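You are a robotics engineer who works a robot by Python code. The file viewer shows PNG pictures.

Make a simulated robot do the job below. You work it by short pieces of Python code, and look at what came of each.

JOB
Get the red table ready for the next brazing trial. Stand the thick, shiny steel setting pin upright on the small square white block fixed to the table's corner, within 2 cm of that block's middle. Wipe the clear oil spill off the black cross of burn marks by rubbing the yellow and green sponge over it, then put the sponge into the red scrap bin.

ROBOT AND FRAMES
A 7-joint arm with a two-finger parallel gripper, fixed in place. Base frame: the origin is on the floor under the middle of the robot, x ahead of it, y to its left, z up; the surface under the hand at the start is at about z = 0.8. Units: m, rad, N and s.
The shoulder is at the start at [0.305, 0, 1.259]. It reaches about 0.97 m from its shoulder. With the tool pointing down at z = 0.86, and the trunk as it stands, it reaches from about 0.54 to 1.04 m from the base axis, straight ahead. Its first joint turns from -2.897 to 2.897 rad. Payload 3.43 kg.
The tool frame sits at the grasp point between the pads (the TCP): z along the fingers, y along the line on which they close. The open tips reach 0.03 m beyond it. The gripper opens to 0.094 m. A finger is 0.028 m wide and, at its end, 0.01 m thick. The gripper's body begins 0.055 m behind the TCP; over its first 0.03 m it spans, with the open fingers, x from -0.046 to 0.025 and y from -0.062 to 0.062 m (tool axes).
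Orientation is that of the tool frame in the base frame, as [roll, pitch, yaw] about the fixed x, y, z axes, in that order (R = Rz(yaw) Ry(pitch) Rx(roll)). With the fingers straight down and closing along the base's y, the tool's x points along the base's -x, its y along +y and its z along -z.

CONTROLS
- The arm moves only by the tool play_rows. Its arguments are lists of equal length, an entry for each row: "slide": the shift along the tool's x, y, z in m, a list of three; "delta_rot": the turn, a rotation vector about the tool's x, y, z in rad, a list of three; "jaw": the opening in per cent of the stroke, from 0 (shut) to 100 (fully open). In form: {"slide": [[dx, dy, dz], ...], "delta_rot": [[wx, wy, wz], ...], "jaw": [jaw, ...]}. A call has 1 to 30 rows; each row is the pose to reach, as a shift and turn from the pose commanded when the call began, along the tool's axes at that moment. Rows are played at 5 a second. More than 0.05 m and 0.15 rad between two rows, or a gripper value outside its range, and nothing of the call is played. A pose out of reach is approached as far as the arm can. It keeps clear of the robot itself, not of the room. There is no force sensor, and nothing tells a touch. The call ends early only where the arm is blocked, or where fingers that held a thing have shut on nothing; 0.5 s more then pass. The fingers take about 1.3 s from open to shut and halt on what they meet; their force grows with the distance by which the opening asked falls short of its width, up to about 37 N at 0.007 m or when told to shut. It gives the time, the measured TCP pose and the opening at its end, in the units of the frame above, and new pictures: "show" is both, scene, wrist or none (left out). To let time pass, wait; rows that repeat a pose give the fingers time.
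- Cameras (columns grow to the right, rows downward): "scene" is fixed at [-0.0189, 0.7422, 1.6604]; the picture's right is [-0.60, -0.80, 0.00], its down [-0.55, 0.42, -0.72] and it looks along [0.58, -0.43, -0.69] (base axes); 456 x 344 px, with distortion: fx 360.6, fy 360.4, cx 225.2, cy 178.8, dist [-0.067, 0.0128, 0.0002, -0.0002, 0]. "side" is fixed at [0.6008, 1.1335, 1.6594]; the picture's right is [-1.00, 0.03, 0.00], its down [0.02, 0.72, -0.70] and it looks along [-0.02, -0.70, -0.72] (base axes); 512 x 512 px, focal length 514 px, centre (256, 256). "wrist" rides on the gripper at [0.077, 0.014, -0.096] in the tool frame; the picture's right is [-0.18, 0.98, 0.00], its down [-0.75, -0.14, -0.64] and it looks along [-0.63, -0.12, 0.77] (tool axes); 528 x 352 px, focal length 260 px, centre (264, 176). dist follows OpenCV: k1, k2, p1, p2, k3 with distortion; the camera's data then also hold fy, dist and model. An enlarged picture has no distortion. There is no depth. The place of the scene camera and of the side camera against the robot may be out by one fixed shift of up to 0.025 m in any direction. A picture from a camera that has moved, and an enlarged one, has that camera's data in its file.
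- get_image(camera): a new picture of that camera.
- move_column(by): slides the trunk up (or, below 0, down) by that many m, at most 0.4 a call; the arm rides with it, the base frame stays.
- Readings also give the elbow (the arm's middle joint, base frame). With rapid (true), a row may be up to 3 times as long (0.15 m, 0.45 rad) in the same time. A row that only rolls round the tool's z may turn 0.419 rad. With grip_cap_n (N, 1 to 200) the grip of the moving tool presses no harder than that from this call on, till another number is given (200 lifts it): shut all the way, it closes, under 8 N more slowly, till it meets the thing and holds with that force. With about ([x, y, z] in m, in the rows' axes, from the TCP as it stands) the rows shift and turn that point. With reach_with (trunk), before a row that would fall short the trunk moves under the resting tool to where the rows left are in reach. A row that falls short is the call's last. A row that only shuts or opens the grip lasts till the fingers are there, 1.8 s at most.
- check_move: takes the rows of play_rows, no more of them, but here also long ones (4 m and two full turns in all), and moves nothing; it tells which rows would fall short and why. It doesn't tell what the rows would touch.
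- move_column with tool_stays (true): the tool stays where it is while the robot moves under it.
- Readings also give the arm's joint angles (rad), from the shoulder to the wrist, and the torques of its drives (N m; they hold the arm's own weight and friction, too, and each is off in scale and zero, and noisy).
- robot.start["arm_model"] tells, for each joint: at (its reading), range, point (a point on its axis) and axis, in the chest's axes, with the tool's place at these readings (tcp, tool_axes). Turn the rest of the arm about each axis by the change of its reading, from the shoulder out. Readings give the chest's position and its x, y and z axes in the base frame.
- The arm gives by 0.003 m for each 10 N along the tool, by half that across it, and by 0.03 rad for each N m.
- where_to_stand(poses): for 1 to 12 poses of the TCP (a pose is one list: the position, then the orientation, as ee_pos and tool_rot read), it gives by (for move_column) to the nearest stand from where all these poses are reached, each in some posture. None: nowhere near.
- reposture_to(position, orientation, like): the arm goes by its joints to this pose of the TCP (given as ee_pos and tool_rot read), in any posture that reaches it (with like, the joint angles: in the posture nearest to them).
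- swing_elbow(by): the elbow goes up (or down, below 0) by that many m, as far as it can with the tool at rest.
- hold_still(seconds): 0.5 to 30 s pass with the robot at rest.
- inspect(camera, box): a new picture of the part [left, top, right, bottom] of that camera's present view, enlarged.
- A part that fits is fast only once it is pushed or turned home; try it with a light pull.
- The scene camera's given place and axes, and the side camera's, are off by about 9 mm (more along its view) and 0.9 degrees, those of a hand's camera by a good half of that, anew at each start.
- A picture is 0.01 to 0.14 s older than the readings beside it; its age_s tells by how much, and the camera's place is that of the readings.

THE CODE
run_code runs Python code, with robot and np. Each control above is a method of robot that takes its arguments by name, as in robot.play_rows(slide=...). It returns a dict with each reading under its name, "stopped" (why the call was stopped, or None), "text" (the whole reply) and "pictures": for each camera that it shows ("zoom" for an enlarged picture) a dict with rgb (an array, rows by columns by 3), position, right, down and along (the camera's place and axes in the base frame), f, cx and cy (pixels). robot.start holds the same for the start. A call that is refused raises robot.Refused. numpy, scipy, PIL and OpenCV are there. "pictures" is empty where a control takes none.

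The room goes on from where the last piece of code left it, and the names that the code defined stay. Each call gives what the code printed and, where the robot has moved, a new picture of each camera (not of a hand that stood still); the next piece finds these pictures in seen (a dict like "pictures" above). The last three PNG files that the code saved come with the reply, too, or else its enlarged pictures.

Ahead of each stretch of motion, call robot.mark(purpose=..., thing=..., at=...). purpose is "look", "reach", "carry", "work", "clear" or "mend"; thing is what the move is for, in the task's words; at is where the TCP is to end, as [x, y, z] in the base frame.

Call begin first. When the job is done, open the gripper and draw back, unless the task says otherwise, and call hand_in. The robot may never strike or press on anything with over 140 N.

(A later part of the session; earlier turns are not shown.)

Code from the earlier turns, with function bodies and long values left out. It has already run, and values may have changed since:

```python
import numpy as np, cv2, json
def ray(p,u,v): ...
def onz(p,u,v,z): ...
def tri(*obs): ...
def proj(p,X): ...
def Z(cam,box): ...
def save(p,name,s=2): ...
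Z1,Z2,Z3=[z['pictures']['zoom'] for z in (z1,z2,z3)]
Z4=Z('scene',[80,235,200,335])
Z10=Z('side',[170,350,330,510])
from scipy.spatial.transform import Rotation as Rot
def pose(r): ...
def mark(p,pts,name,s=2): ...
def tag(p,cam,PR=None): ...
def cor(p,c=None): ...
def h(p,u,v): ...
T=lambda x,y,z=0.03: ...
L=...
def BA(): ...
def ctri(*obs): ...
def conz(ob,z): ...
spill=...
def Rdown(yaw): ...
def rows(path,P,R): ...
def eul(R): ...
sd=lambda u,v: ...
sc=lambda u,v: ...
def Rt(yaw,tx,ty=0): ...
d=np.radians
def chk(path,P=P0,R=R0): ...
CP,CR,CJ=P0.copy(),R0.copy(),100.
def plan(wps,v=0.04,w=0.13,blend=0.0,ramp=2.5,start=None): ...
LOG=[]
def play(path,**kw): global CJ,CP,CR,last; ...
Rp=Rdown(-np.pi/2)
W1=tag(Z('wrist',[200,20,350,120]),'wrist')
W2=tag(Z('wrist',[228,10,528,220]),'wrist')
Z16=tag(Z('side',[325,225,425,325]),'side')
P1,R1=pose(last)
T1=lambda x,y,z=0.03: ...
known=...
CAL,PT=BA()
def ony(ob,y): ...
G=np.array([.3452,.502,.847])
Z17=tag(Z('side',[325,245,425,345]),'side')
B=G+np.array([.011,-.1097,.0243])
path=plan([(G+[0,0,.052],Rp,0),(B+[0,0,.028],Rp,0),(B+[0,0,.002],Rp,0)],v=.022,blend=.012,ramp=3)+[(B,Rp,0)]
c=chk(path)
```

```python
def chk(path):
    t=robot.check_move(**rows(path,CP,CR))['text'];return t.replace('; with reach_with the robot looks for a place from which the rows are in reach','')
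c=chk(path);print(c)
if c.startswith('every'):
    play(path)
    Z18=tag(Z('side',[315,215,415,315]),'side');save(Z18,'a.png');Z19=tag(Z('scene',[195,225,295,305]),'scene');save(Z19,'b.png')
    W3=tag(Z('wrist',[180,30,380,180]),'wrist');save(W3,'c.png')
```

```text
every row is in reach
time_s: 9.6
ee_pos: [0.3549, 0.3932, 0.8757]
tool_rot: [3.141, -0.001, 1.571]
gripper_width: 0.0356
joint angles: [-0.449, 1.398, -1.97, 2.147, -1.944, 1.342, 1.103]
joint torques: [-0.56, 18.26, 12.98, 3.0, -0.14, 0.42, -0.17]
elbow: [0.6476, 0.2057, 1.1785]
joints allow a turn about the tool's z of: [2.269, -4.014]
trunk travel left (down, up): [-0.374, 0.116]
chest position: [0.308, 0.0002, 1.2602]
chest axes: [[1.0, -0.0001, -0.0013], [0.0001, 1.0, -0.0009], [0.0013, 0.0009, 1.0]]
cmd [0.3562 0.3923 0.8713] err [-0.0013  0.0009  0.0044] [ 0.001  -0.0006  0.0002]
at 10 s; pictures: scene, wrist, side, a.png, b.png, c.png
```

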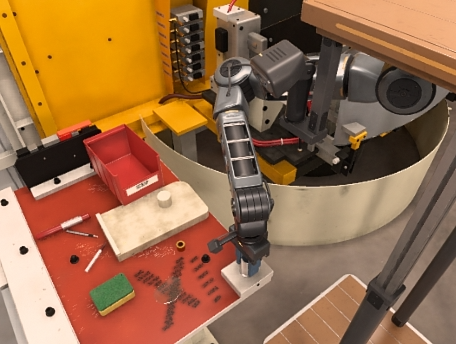

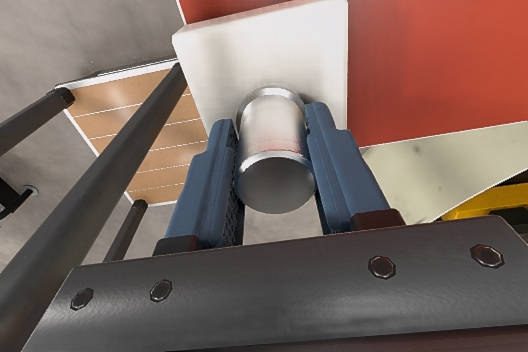

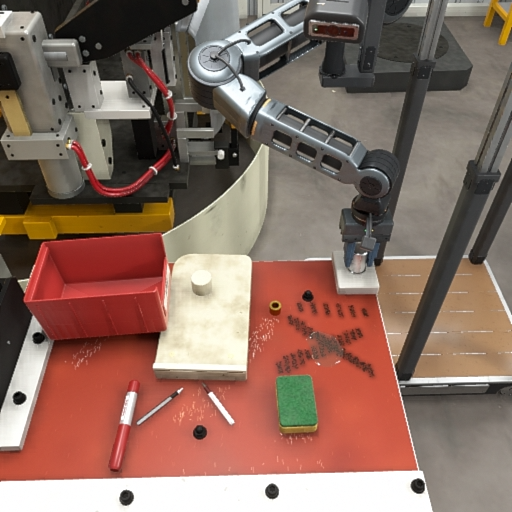

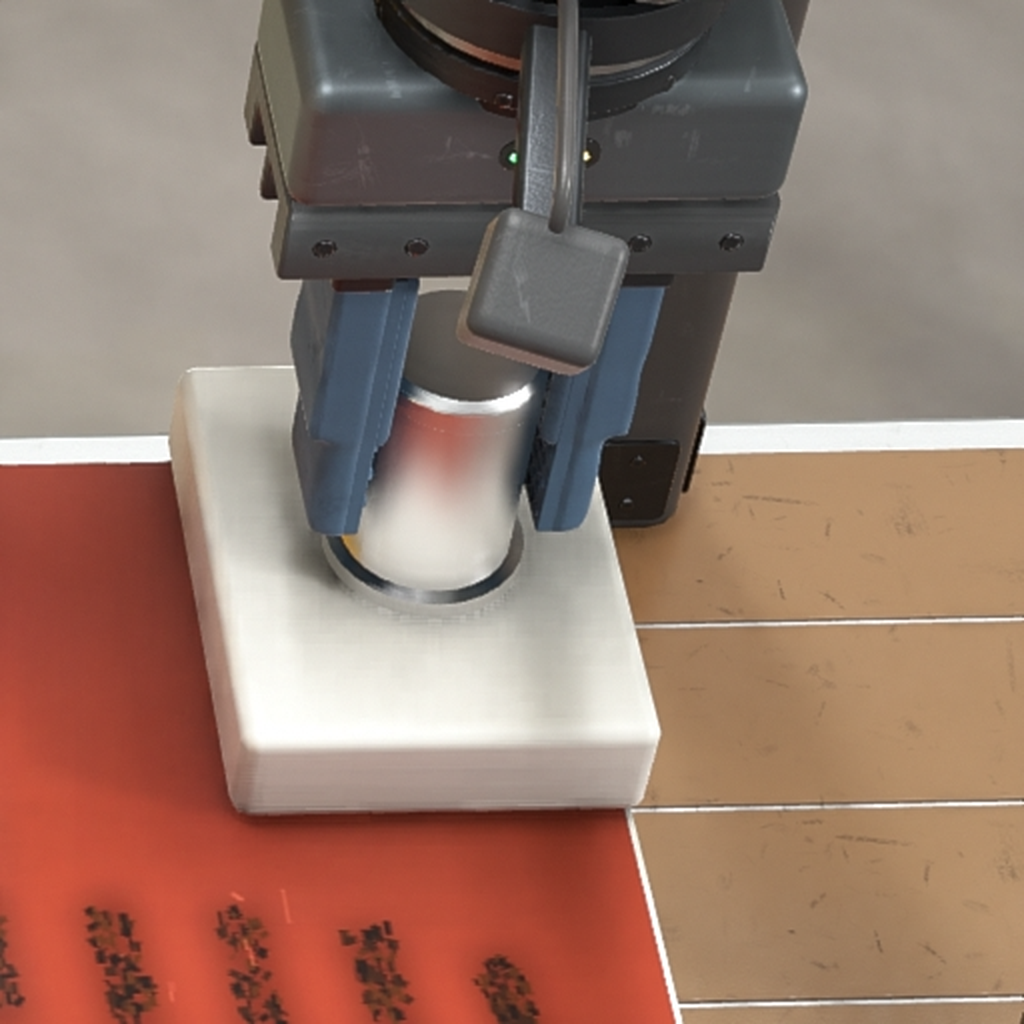

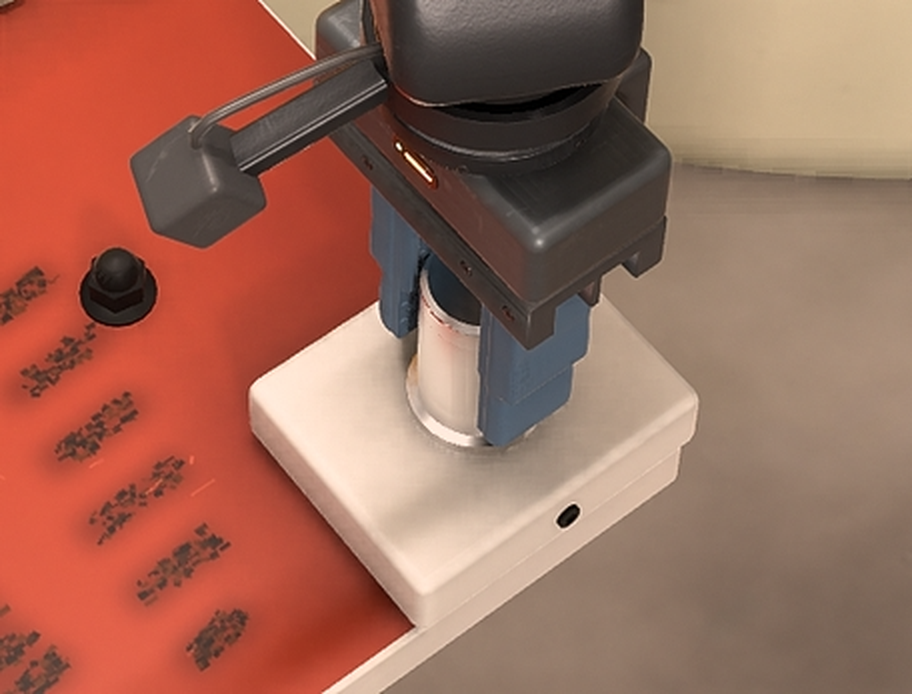

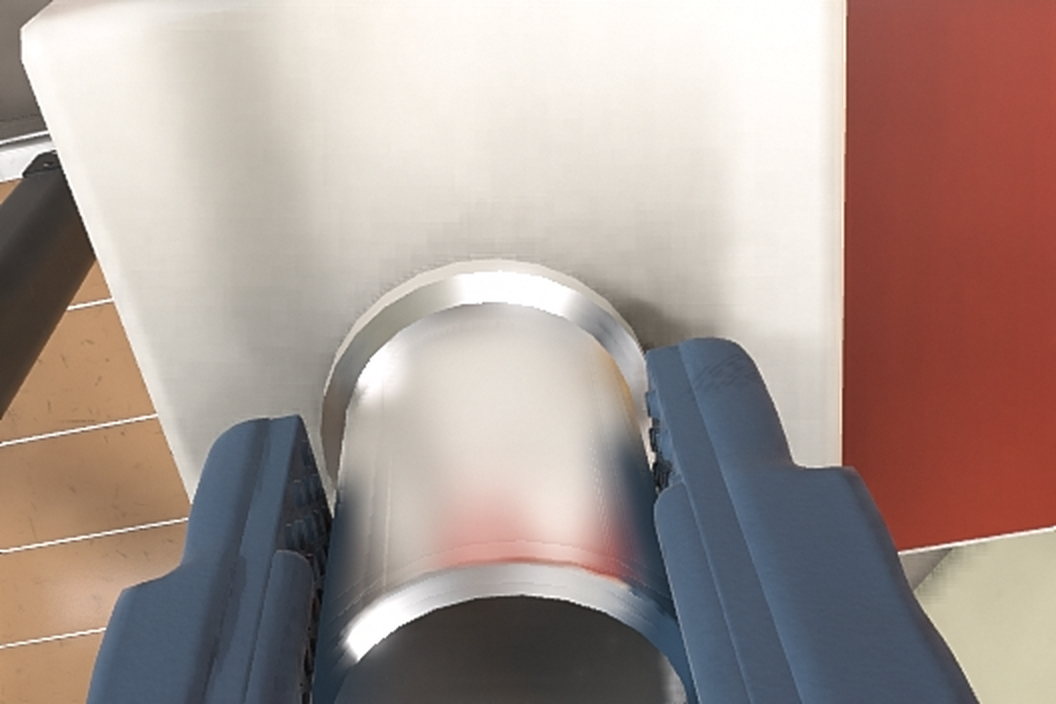

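```python
def measure():
    global SP,SC,SY,spill
    SP=np.array([ctri(h(Z10,*a),h(Z4,*b))[0] for a,b in [((677,167),(342,252)),((905,157),(423,375)),((950,478),(188,527)),((704,489),(106,396))]])
    SC=SP.mean(0);e=(SP[0]-SP[1])+(SP[3]-SP[2]);e2=(SP[2]-SP[1])+(SP[3]-SP[0]);SY=(np.arctan2(e[1],e[0])+np.arctan2(-e2[0],e2[1]))/2
    spill=np.array([conz(h(Z3,*a),.800) for a in [(350,340),(375,303),(425,281),(480,295),(540,318),(580,370),(602,420),(590,475),(550,514),(490,526),(440,517),(400,470),(375,400)]])
    print(SP,SC,np.degrees(SY));print('spill',spill.min(0),spill.max(0),spill.mean(0))
measure()
Rs=Rot.from_euler('z',SY).as_matrix()@Rt(-np.pi/2,d(30))
SG=np.array([SC[0],SC[1]-.010,.838]);PRE=SG-Rs[:,2]*.075
up=B+[0,0,.07]
p1=[(B,Rp,70)]
p2=plan([(up,Rp,80),(PRE+[-.02,-.035,.035],Rs,100),(PRE,Rs,100)],v=.036,blend=.015,start=(B,Rp,70))
print(np.array([p for p,_,_ in p2]).round(3))
print(chk(p1+p2+[(SG,Rs,100),(SG+[0,.008,-.006],Rs,100),([.44,.57,.834],Rs,100),([.42,.52,.834],Rs,100),([.42,.63,.834],Rs,100),([.46,.63,.834],Rs,100)]))
```

```text
[[0.5448 0.6549 0.8311]
 [0.4799 0.6529 0.8302]
 [0.4778 0.7459 0.8273]
 [0.5427 0.7494 0.8298]] [0.5113   0.700775 0.8296  ] 1.8547733500548027
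spill [0.4089 0.5377 0.8   ] [0.4782 0.6201 0.8   ] [0.44398462 0.57922308 0.8       ]
[[0.356 0.392 0.878]
 [0.356 0.392 0.898]
 [0.357 0.394 0.928]
 [0.368 0.412 0.941]
 [0.385 0.441 0.941]
 [0.403 0.469 0.94 ]
 [0.42  0.498 0.94 ]
 [0.438 0.527 0.939]
 [0.455 0.556 0.939]
 [0.472 0.585 0.938]
 [0.489 0.613 0.936]
 [0.502 0.636 0.92 ]
 [0.51  0.649 0.907]
 [0.513 0.653 0.903]]
every row is in reach
at 10 s; pictures: scene, wrist, side
```

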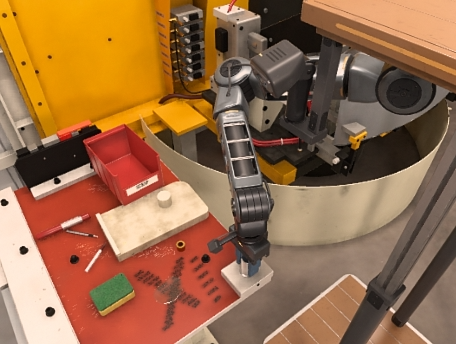

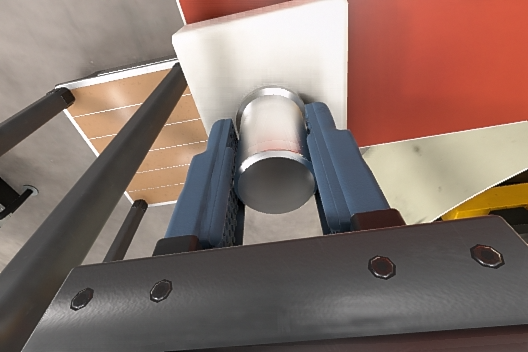

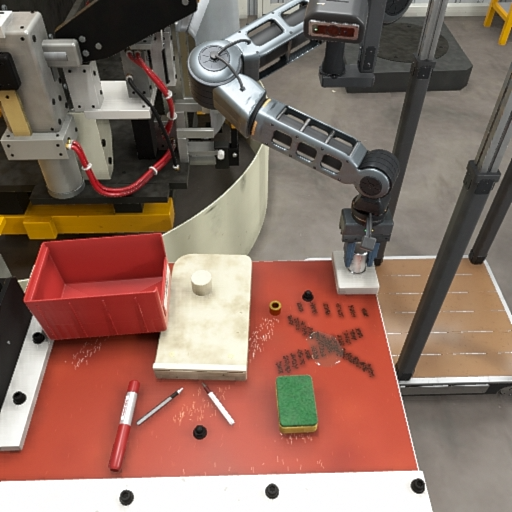

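```python
robot.mark(purpose='clear',thing='steel setting pin',at=up.tolist())
play(p1+plan([(up,Rp,80)],v=.03,ramp=1.5,start=(B,Rp,70)))
if last['stopped'] is None:
    p2=plan([(PRE+[-.02,-.035,.03],Rs,100),(PRE,Rs,100)],v=.038,blend=.02)
    c=chk(p2+[(SG,Rs,100)]);print(c)
    if c.startswith('every'):
        robot.mark(purpose='reach',thing='yellow and green sponge',at=SG.tolist())
        play(p2)
        P2,R2=pose(last)
        W4=tag(Z('wrist',[130,40,430,240]),'wrist');Z20=tag(Z('side',[240,310,370,440]),'side')
        tips=[P2+R2@np.array([x,y,0.03]) for x in(-.014,.014) for y in(-.0475,.0475)]
        mark(cor(W4),list(SP)+tips,'a.png');mark(cor(Z20),list(SP)+tips,'b.png')
```

```text
time_s: 11.7
ee_pos: [0.3553, 0.3917, 0.944]
tool_rot: [-3.14, -0.001, 1.571]
gripper_width: 0.0756
joint angles: [-0.435, 1.492, -1.841, 2.222, -1.801, 1.405, 1.115]
joint torques: [-1.39, 18.79, 13.19, 2.48, 0.02, 0.22, -0.16]
elbow: [0.6522, 0.2021, 1.2196]
joints allow a turn about the tool's z of: [2.094, -4.189]
trunk travel left (down, up): [-0.374, 0.116]
chest position: [0.308, 0.0003, 1.2601]
chest axes: [[1.0, 0.0, -0.0014], [0.0, 1.0, -0.0009], [0.0014, 0.0009, 1.0]]
cmd [0.3562 0.3923 0.9413] err [-0.0009 -0.0006  0.0027] [0.001  0.0016 0.0002]
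every row is in reach
time_s: 14.4
ee_pos: [0.5118, 0.6532, 0.907]
tool_rot: [-3.141, -0.523, 1.602]
gripper_width: 0.0939
joint angles: [-0.496, 1.356, -1.766, 1.485, -2.04, 0.895, 0.541]
joint torques: [-2.2, 23.69, 15.24, 1.78, -0.37, -0.38, -0.09]
elbow: [0.6346, 0.2172, 1.1662]
joints allow a turn about the tool's z of: [3.142, -3.665]
trunk travel left (down, up): [-0.374, 0.116]
chest position: [0.3081, 0.0005, 1.26]
chest axes: [[1.0, 0.0, -0.0015], [0.0, 1.0, -0.0011], [0.0015, 0.0011, 1.0]]
cmd [0.5125 0.6533 0.903 ] err [-0.0007 -0.0001  0.004 ] [-0.0006  0.0005 -0.0009]
at 14 s; pictures: scene, wrist, side, a.png, b.png
```

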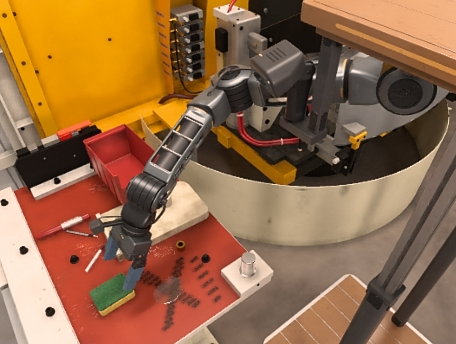

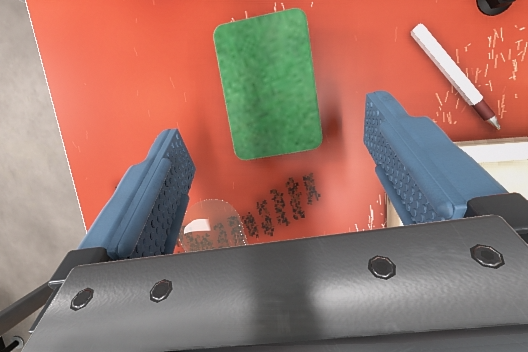

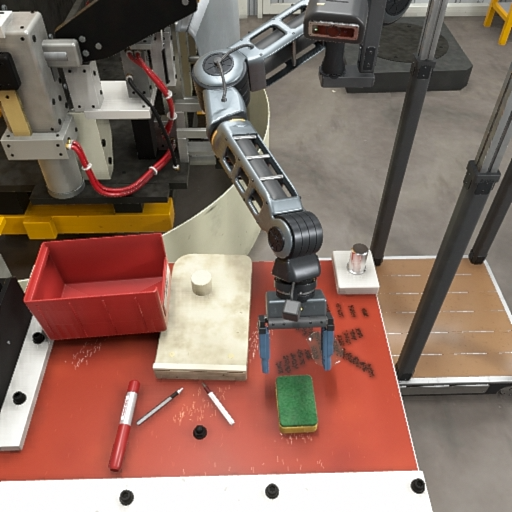

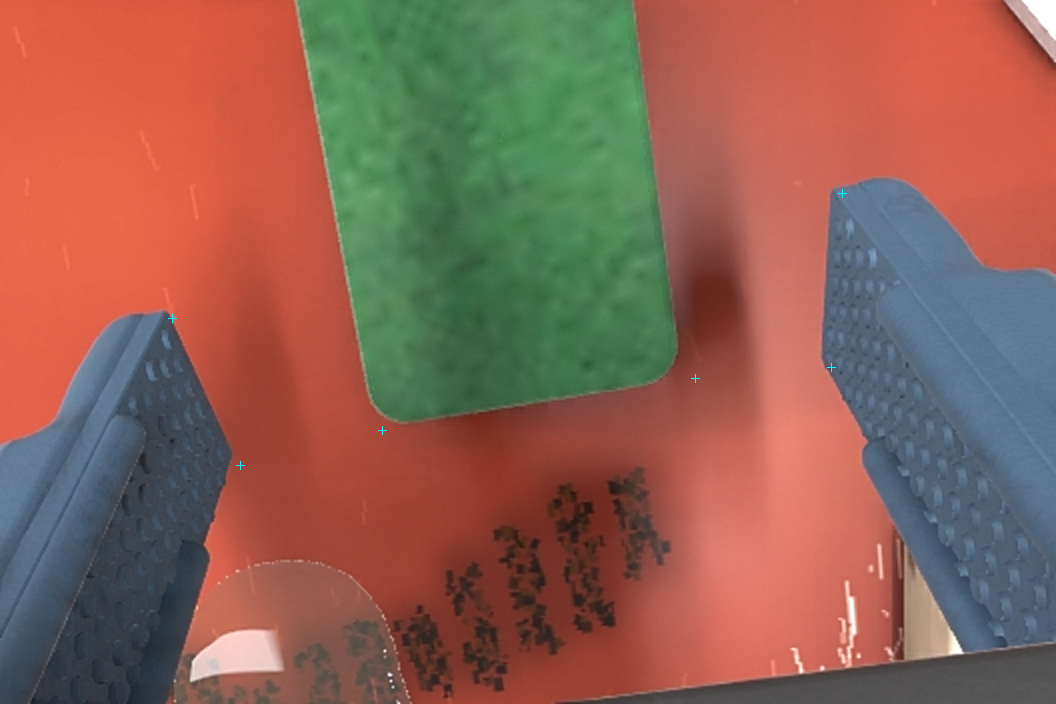

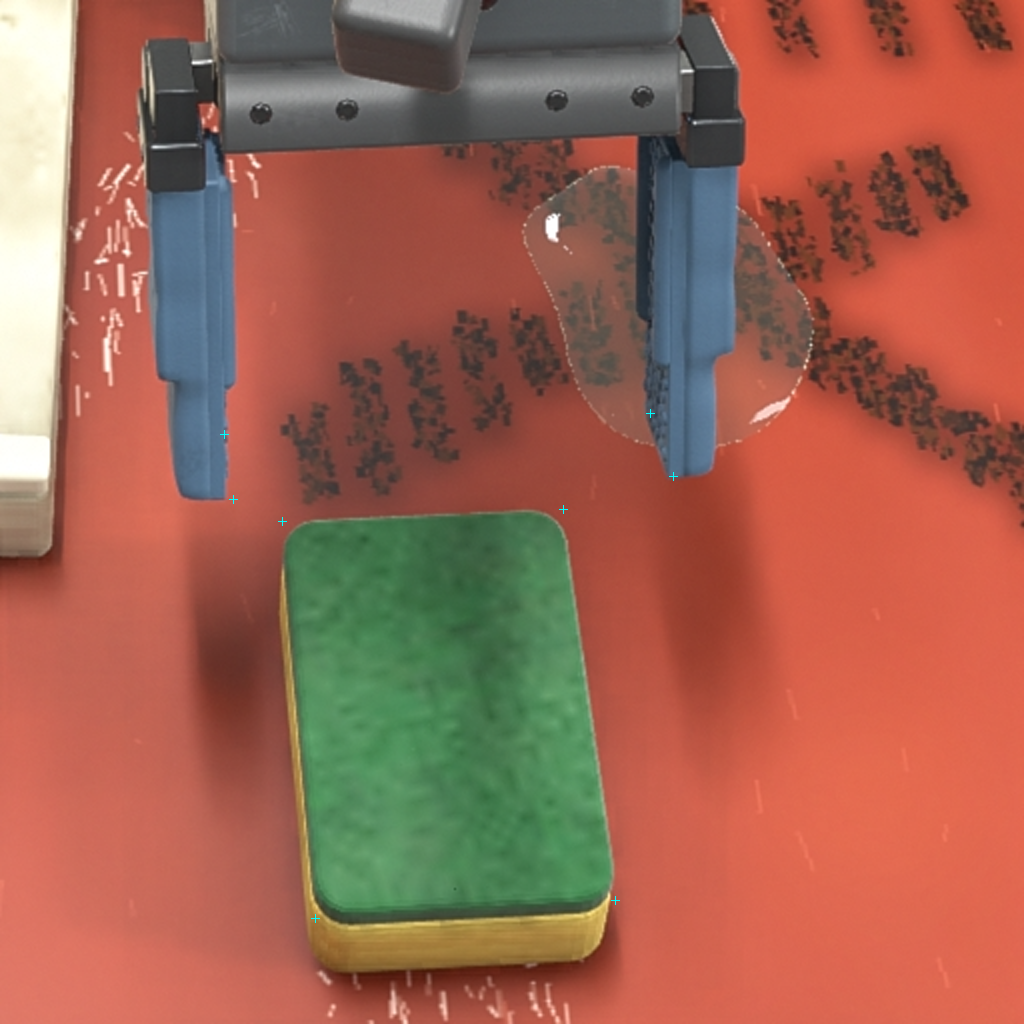

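```python
SG=np.array([.5110,.6912,.838])
robot.mark(purpose='reach',thing='yellow and green sponge',at=SG.tolist())
path=plan([(SG,Rs,100)],v=.025,ramp=2)+[(SG,Rs,0)]
c=chk(path);print(c)
if c.startswith('every'):
    play(path,grip_cap_n=28)
    P3,R3=pose(last)
    Z21=tag(Z('side',[250,345,350,445]),'side');Z22=tag(Z('scene',[70,250,160,325]),'scene')
    save(Z21,'a.png');save(Z22,'b.png')
```

```text
every row is in reach
time_s: 19.2
ee_pos: [0.5103, 0.6904, 0.8431]
tool_rot: [3.14, -0.532, 1.602]
gripper_width: 0.0243
joint angles: [-0.621, 1.262, -1.773, 1.232, -2.035, 0.787, 0.438]
joint torques: [-1.4, 22.91, 11.18, 1.81, -0.03, 0.08, -0.21]
elbow: [0.5894, 0.2552, 1.1305]
joints allow a turn about the tool's z of: [3.142, -0.524]
trunk travel left (down, up): [-0.374, 0.116]
chest position: [0.308, 0.0004, 1.2601]
chest axes: [[1.0, 0.0, -0.0013], [0.0, 1.0, -0.001], [0.0013, 0.001, 1.0]]
cmd [0.511  0.6912 0.838 ] err [-0.0007 -0.0008  0.0051] [ 0.0084 -0.0011 -0.002 ]
at 19 s; pictures: scene, wrist, side, a.png, b.png
```

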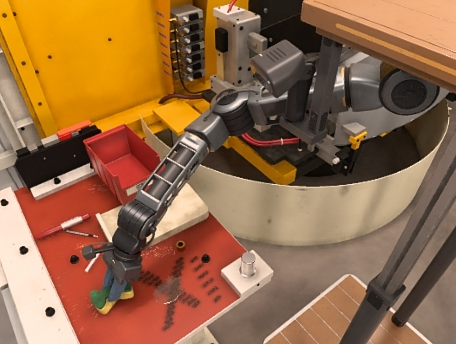

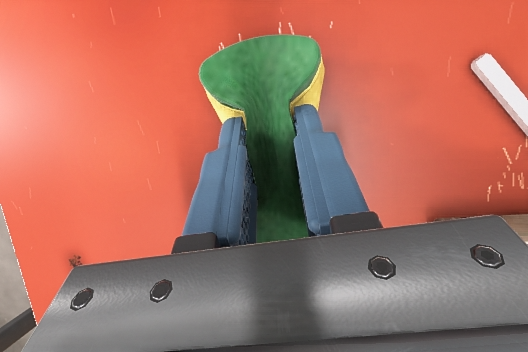

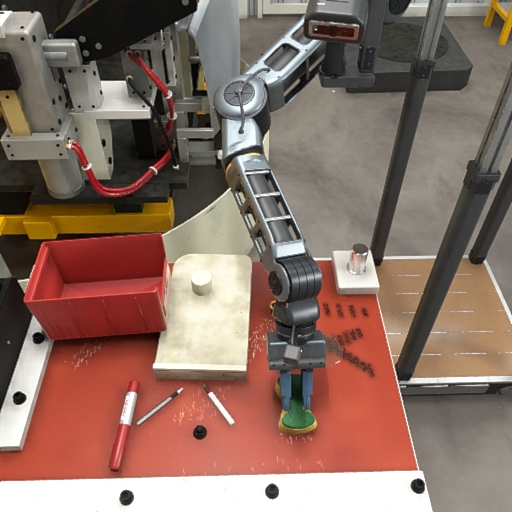

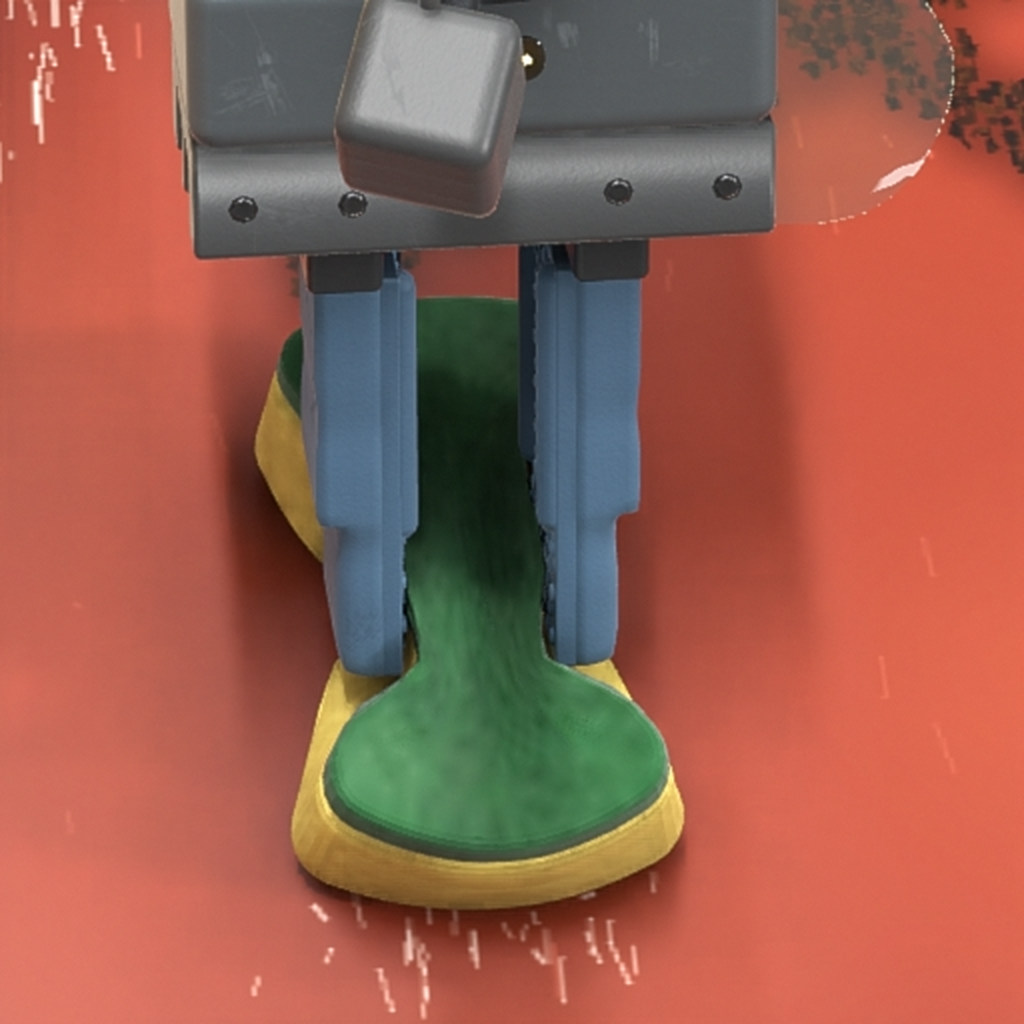

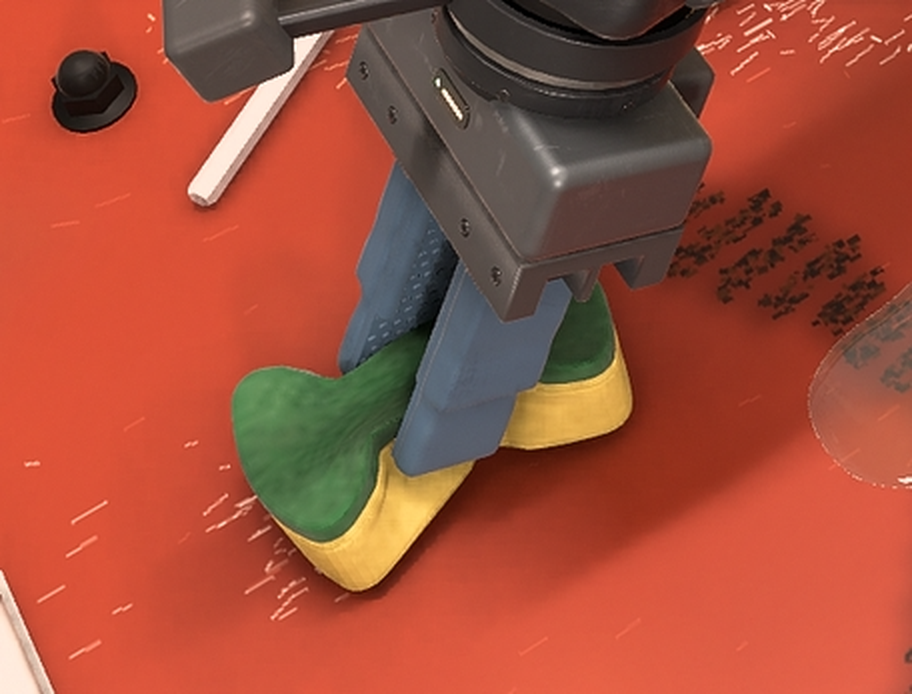

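```python
AM=robot.start['arm_model']
def fk(q):
    Tm=np.eye(4);ax=[];pt=[];Ts=[]
    for i in range(7):
        a=np.array(AM['axis'][i]);p=np.array(AM['point'][i])
        ax.append(Tm[:3,:3]@a);pt.append(Tm[:3,:3]@p+Tm[:3,3])
        Rr=Rot.from_rotvec(a/np.linalg.norm(a)*(q[i]-AM['at'][i])).as_matrix();M=np.eye(4);M[:3,:3]=Rr;M[:3,3]=p-Rr@p;Tm=Tm@M;Ts.append(Tm.copy())
    return ax,pt,Ts
def jac(q,link,p0):
    ax,pt,Ts=fk(q);X=Ts[link][:3,:3]@np.array(p0)+Ts[link][:3,3]
    return np.array([np.cross(ax[i],X-pt[i]) if i<=link else np.zeros(3) for i in range(7)])
def feats(q): return np.array([jac(q,2,AM['point'][3])[:,2],jac(q,4,AM['point'][5])[:,2],jac(q,6,AM['tcp'])[:,2]]).T
free=[robot.start,LOG[0][2],LOG[3][2],LOG[4][2]]
def force(r):
    A=np.vstack([feats(f['joint angles'])[1:6] for f in free]);b=np.concatenate([f['joint torques'][1:6] for f in free])
    m=np.linalg.lstsq(A,b,rcond=None)[0]
    res=np.array(r['joint torques'])-feats(r['joint angles'])@m
    J=jac(r['joint angles'],6,np.array(AM['tcp'])+[0,0,-.035])[1:6,2]
    return round(float(-(J@res[1:6])/(J@J)),1),res.round(2)
for f in [robot.start]+[l[2] for l in LOG]: print(force(f))
```

```text
(-1.2, array([-1.39,  1.08,  0.48,  1.69, -0.02,  0.13, -0.12]))
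(-0.8, array([-1.31, -0.21,  0.67,  0.04,  0.06,  0.31, -0.15]))
(-1.8, array([-1.14,  0.34,  1.03, -0.31, -0.29,  0.21, -0.18]))
(-0.8, array([-0.58,  0.61,  0.41, -1.16, -0.14,  0.42, -0.17]))
(-2.1, array([-1.41,  1.12,  0.34, -0.13,  0.02,  0.22, -0.16]))
(1.5, array([-2.23, -2.24,  0.78, -0.42, -0.32, -0.28, -0.09]))
(7.1, array([-1.43, -5.07, -1.94, -0.64,  0.01,  0.19, -0.21]))
at 19 s; pictures: none, as the robot has not moved
```

```python
zw=.837
A=np.array([.503,.569,zw])
pa=plan([(SG+[0,-.004,.022],Rs,0),(A+[0,.008,.023],Rs,0),(A,Rs,0)],v=.03,blend=.01,ramp=2)
n=28;pw=[]
for k in range(1,n+1):
    ph=2*np.pi*2*k/n
    pw.append((np.array([.446+.057*np.cos(ph),.569+.008*np.sin(ph),zw]),Rs,0))
c=[chk(pa),chk([pa[len(pa)//2],pa[-1]]+pw)];print(c)
if all(x.startswith('every') for x in c):
    robot.mark(purpose='carry',thing='yellow and green sponge',at=A.tolist())
    play(pa);print(force(last))
    if last['stopped'] is None and last['gripper_width']>.015:
        robot.mark(purpose='work',thing='oil spill on the black cross of burn marks',at=A.tolist())
        play(pw);print(force(last))
    Z23=tag(Z('side',[265,290,395,400]),'side');Z24=tag(Z('scene',[120,240,220,325]),'scene')
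    save(Z23,'a.png');save(Z24,'b.png')
```

```text
['every row is in reach', 'every row is in reach']
time_s: 21.1
ee_pos: [0.5025, 0.5701, 0.8445]
tool_rot: [3.14, -0.532, 1.602]
gripper_width: 0.0208
joint angles: [-0.321, 1.264, -1.888, 1.71, -2.276, 0.874, 0.691]
joint torques: [-0.57, 17.8, 7.57, 3.22, 0.63, 0.82, -0.14]
elbow: [0.6548, 0.1548, 1.1246]
joints allow a turn about the tool's z of: [3.142, -4.712]
trunk travel left (down, up): [-0.374, 0.116]
chest position: [0.3067, 0.0008, 1.2585]
chest axes: [[1.0, 0.0, -0.0013], [0.0, 1.0, -0.0008], [0.0013, 0.0008, 1.0]]
cmd [0.503 0.569 0.837] err [-0.0005  0.0011  0.0075] [ 0.0084 -0.0011 -0.002 ]
(11.9, array([-0.59, -3.92, -6.33, -0.77,  0.69,  0.91, -0.14]))
time_s: 27.3
ee_pos: [0.5009, 0.5687, 0.8439]
tool_rot: [-3.138, -0.528, 1.603]
gripper_width: 0.0208
joint angles: [-0.328, 1.278, -1.902, 1.712, -2.262, 0.862, 0.698]
joint torques: [-0.27, 20.26, 11.14, 0.49, -0.56, 0.8, -0.22]
elbow: [0.6563, 0.1579, 1.1309]
joints allow a turn about the tool's z of: [3.142, -4.712]
trunk travel left (down, up): [-0.374, 0.116]
chest position: [0.3067, 0.0002, 1.258]
chest axes: [[1.0, -0.0001, -0.0013], [0.0001, 1.0, -0.0007], [0.0013, 0.0007, 1.0]]
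cmd [0.503 0.569 0.837] err [-0.0021 -0.0003  0.0069] [0.0043 0.0032 0.0016]
(6.0, array([-0.29, -1.54, -2.75, -3.34, -0.5 ,  0.89, -0.22]))
at 27 s; pictures: scene, wrist, side, a.png, b.png
```

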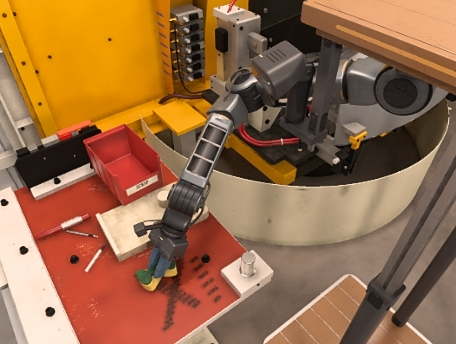

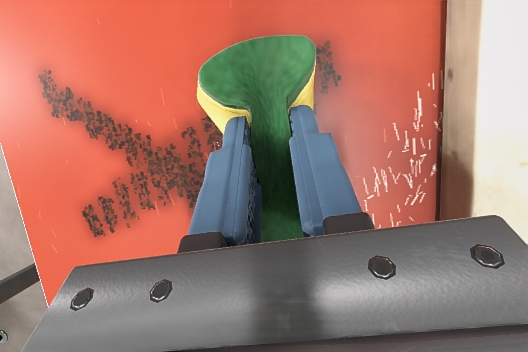

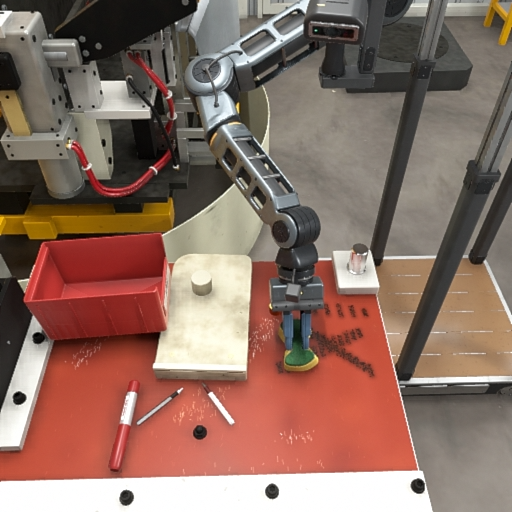

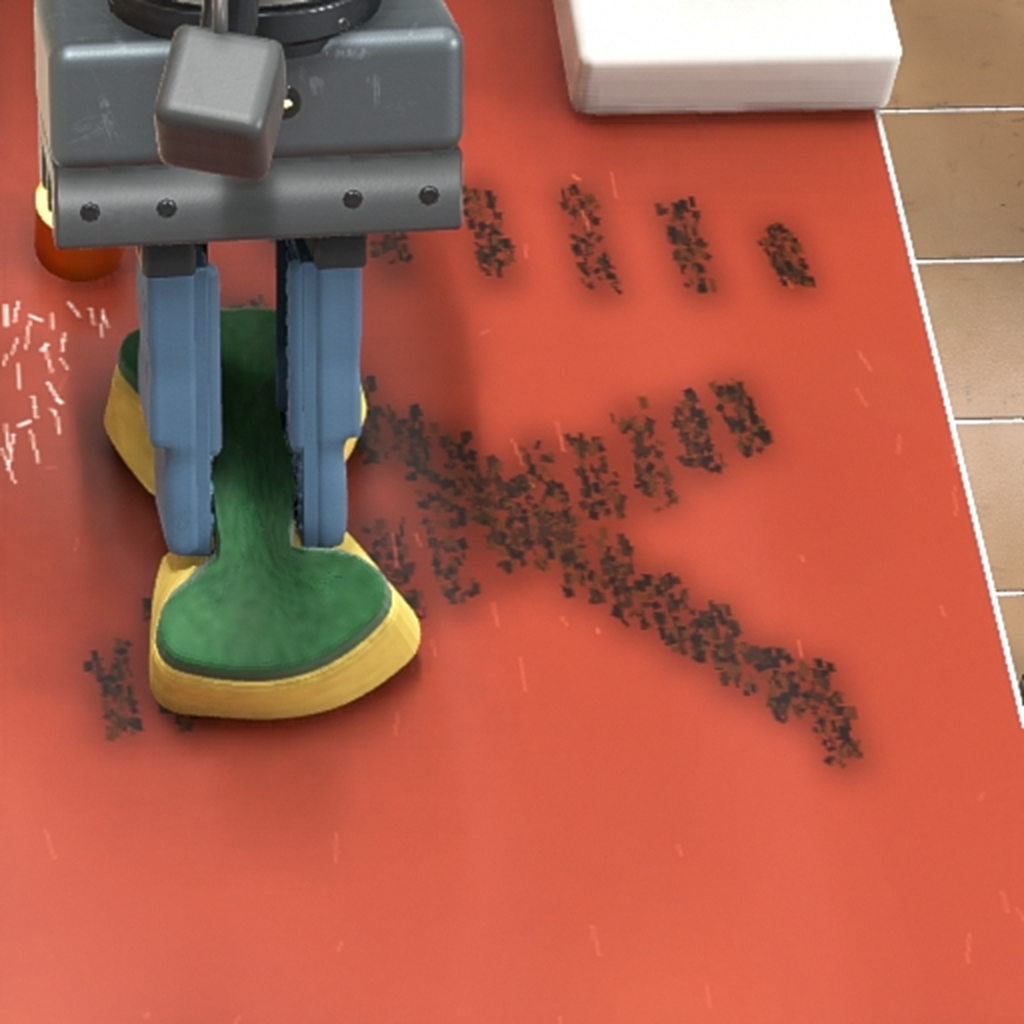

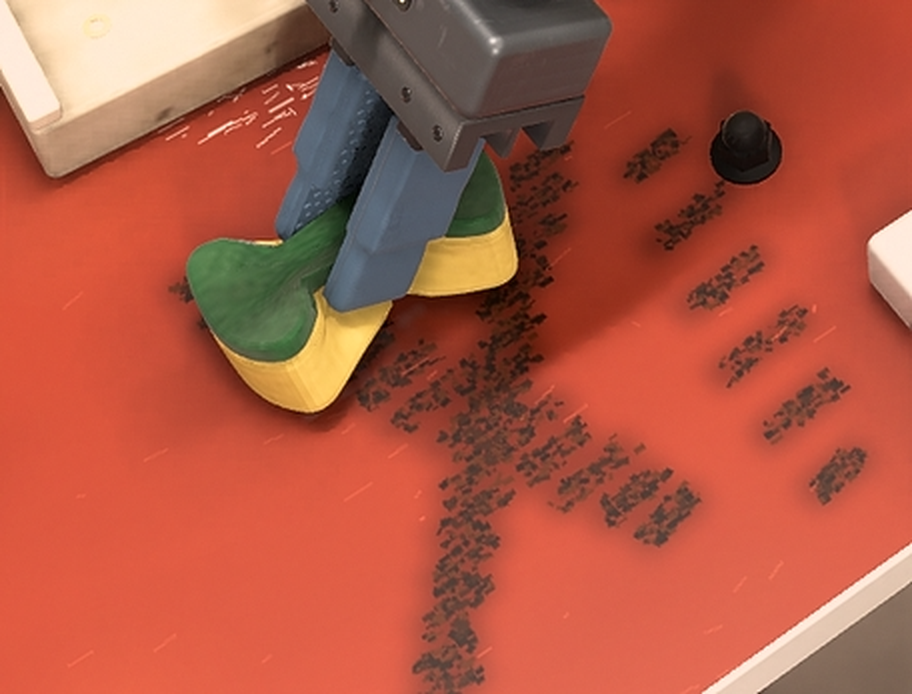

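```python
Z25=tag(Z('scene',[135,260,205,315]),'scene');W5=tag(Z('wrist',[80,70,290,230]),'wrist')
mark(cor(Z25),spill,'a.png');mark(cor(W5),spill,'b.png')
save(Z('wrist',[250,20,480,220]),'c.png')
```

```text
at 27 s; pictures: a.png, b.png, c.png
```

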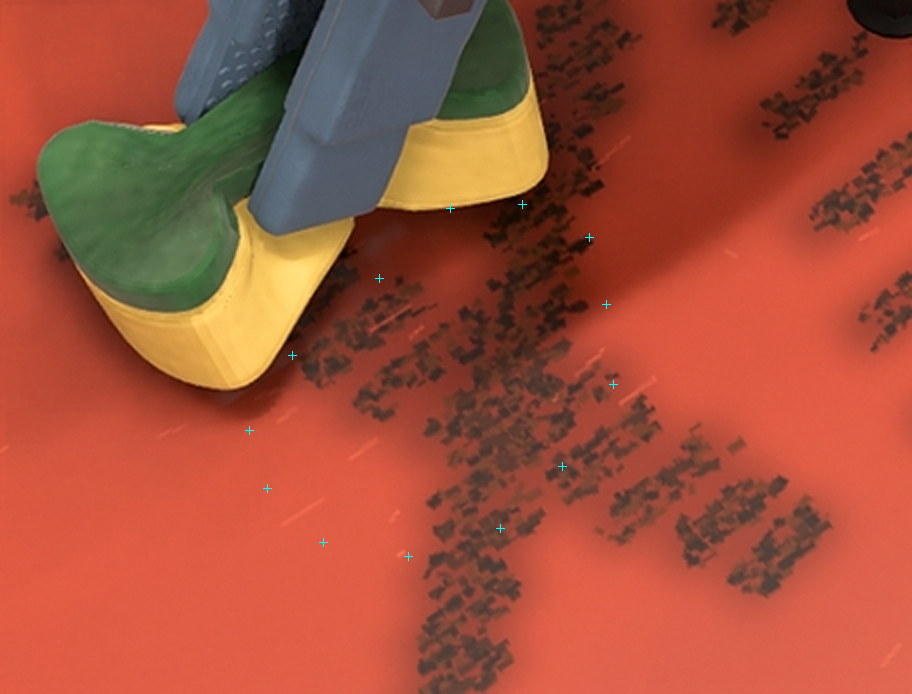

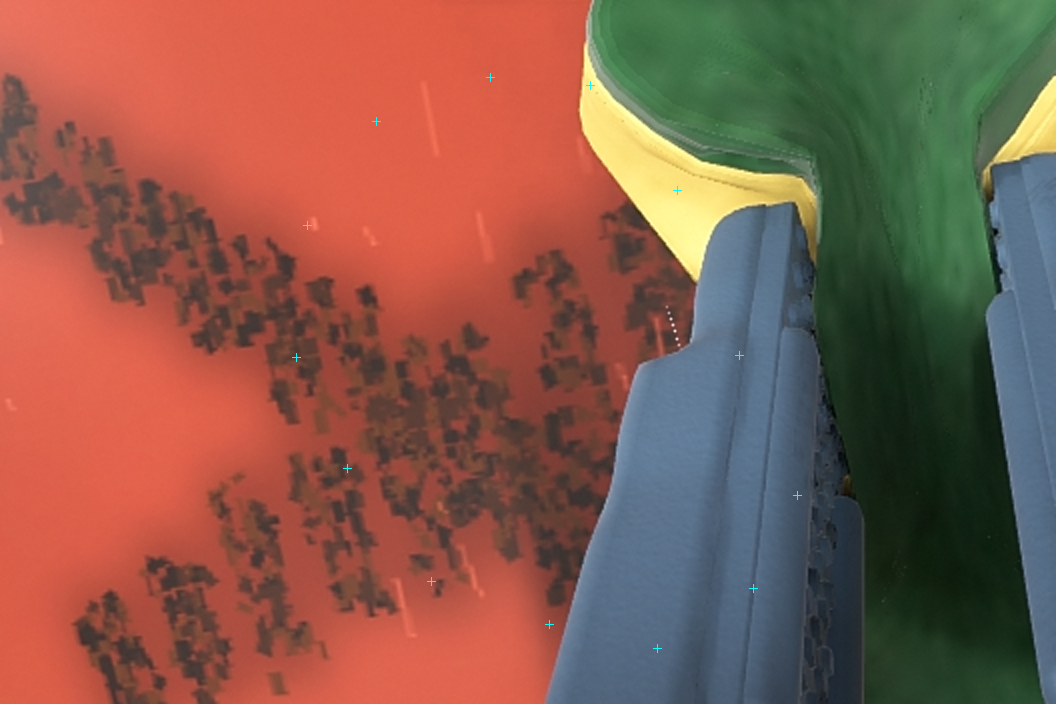

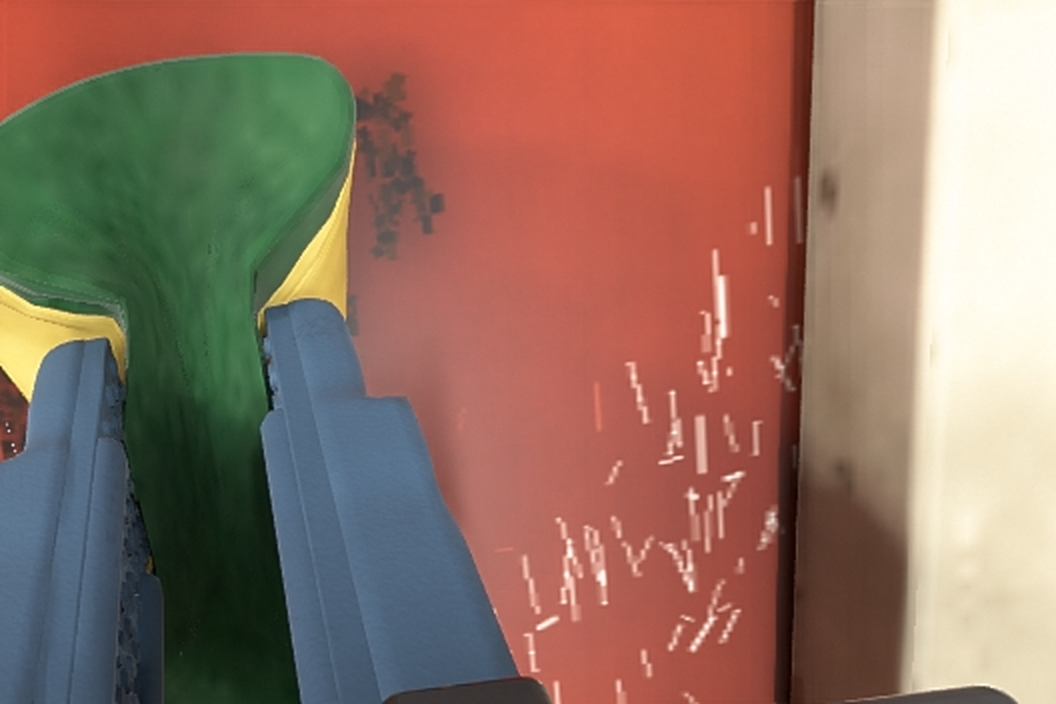

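```python
Rb=Rot.from_euler('y',d(3)).as_matrix()@Rot.from_euler('z',-np.pi/2).as_matrix()@Rs
print(Rb.round(2))
BH=np.array([.868,.484,1.02]);BD=np.array([.878,.484,.872])
path=plan([(A+[.004,0,.06],Rs,0),([.68,.515,1.035],Rot.from_euler('z',d(-50)).as_matrix()@Rs,0),(BH,Rb,0)],v=.036,w=.13,blend=.02)
print(np.array([p for p,_,_ in path]).round(3))
c=chk(path+[(BD,Rb,0),(BH,Rb,0)]);print(c)
if c.startswith('every'):
    robot.mark(purpose='carry',thing='yellow and green sponge',at=BD.tolist())
    play(path)
    Z26=tag(Z('side',[255,290,405,440]),'side');Z27=tag(Z('scene',[120,240,230,335]),'scene')
    save(Z26,'a.png');save(Z27,'b.png')
    W6=tag(robot.get_image(camera='wrist')['pictures']['wrist'],'wrist')
    mark(cor(W6),[PT[k] for k in ('bin1','bin2','bin3','bin4','binfloor')]+[[.888,.484,.828]],'c.png')
```

```text
[[ 0.89  0.03  0.45]
 [ 0.03 -1.    0.02]
 [ 0.45 -0.   -0.89]]
[[0.503 0.569 0.844]
 [0.505 0.569 0.864]
 [0.512 0.567 0.893]
 [0.532 0.561 0.916]
 [0.556 0.554 0.936]
 [0.58  0.546 0.955]
 [0.605 0.538 0.975]
 [0.629 0.531 0.995]
 [0.654 0.523 1.014]
 [0.68  0.516 1.029]
 [0.711 0.51  1.032]
 [0.744 0.504 1.03 ]
 [0.777 0.499 1.027]
 [0.81  0.494 1.025]
 [0.842 0.488 1.022]
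 [0.862 0.485 1.021]
 [0.868 0.484 1.02 ]]
every row is in reach
time_s: 31.2
ee_pos: [0.8668, 0.4844, 1.0247]
tool_rot: [-3.14, -0.471, 0.037]
gripper_width: 0.0202
joint angles: [-0.232, 1.497, -1.593, 1.208, -2.1, 1.45, 1.445]
joint torques: [-0.71, 28.44, 13.8, 1.49, -0.81, 0.07, -0.12]
elbow: [0.6884, 0.1313, 1.2288]
joints allow a turn about the tool's z of: [1.92, -4.538]
trunk travel left (down, up): [-0.374, 0.116]
chest position: [0.3072, 0.0005, 1.2578]
chest axes: [[1.0, -0.0001, -0.0017], [0.0001, 1.0, -0.0009], [0.0017, 0.0009, 1.0]]
cmd [0.868 0.484 1.02 ] err [-0.0012  0.0004  0.0047] [-0.0003  0.0003  0.0054]
at 33 s; pictures: scene, wrist, side, a.png, b.png, c.png
```

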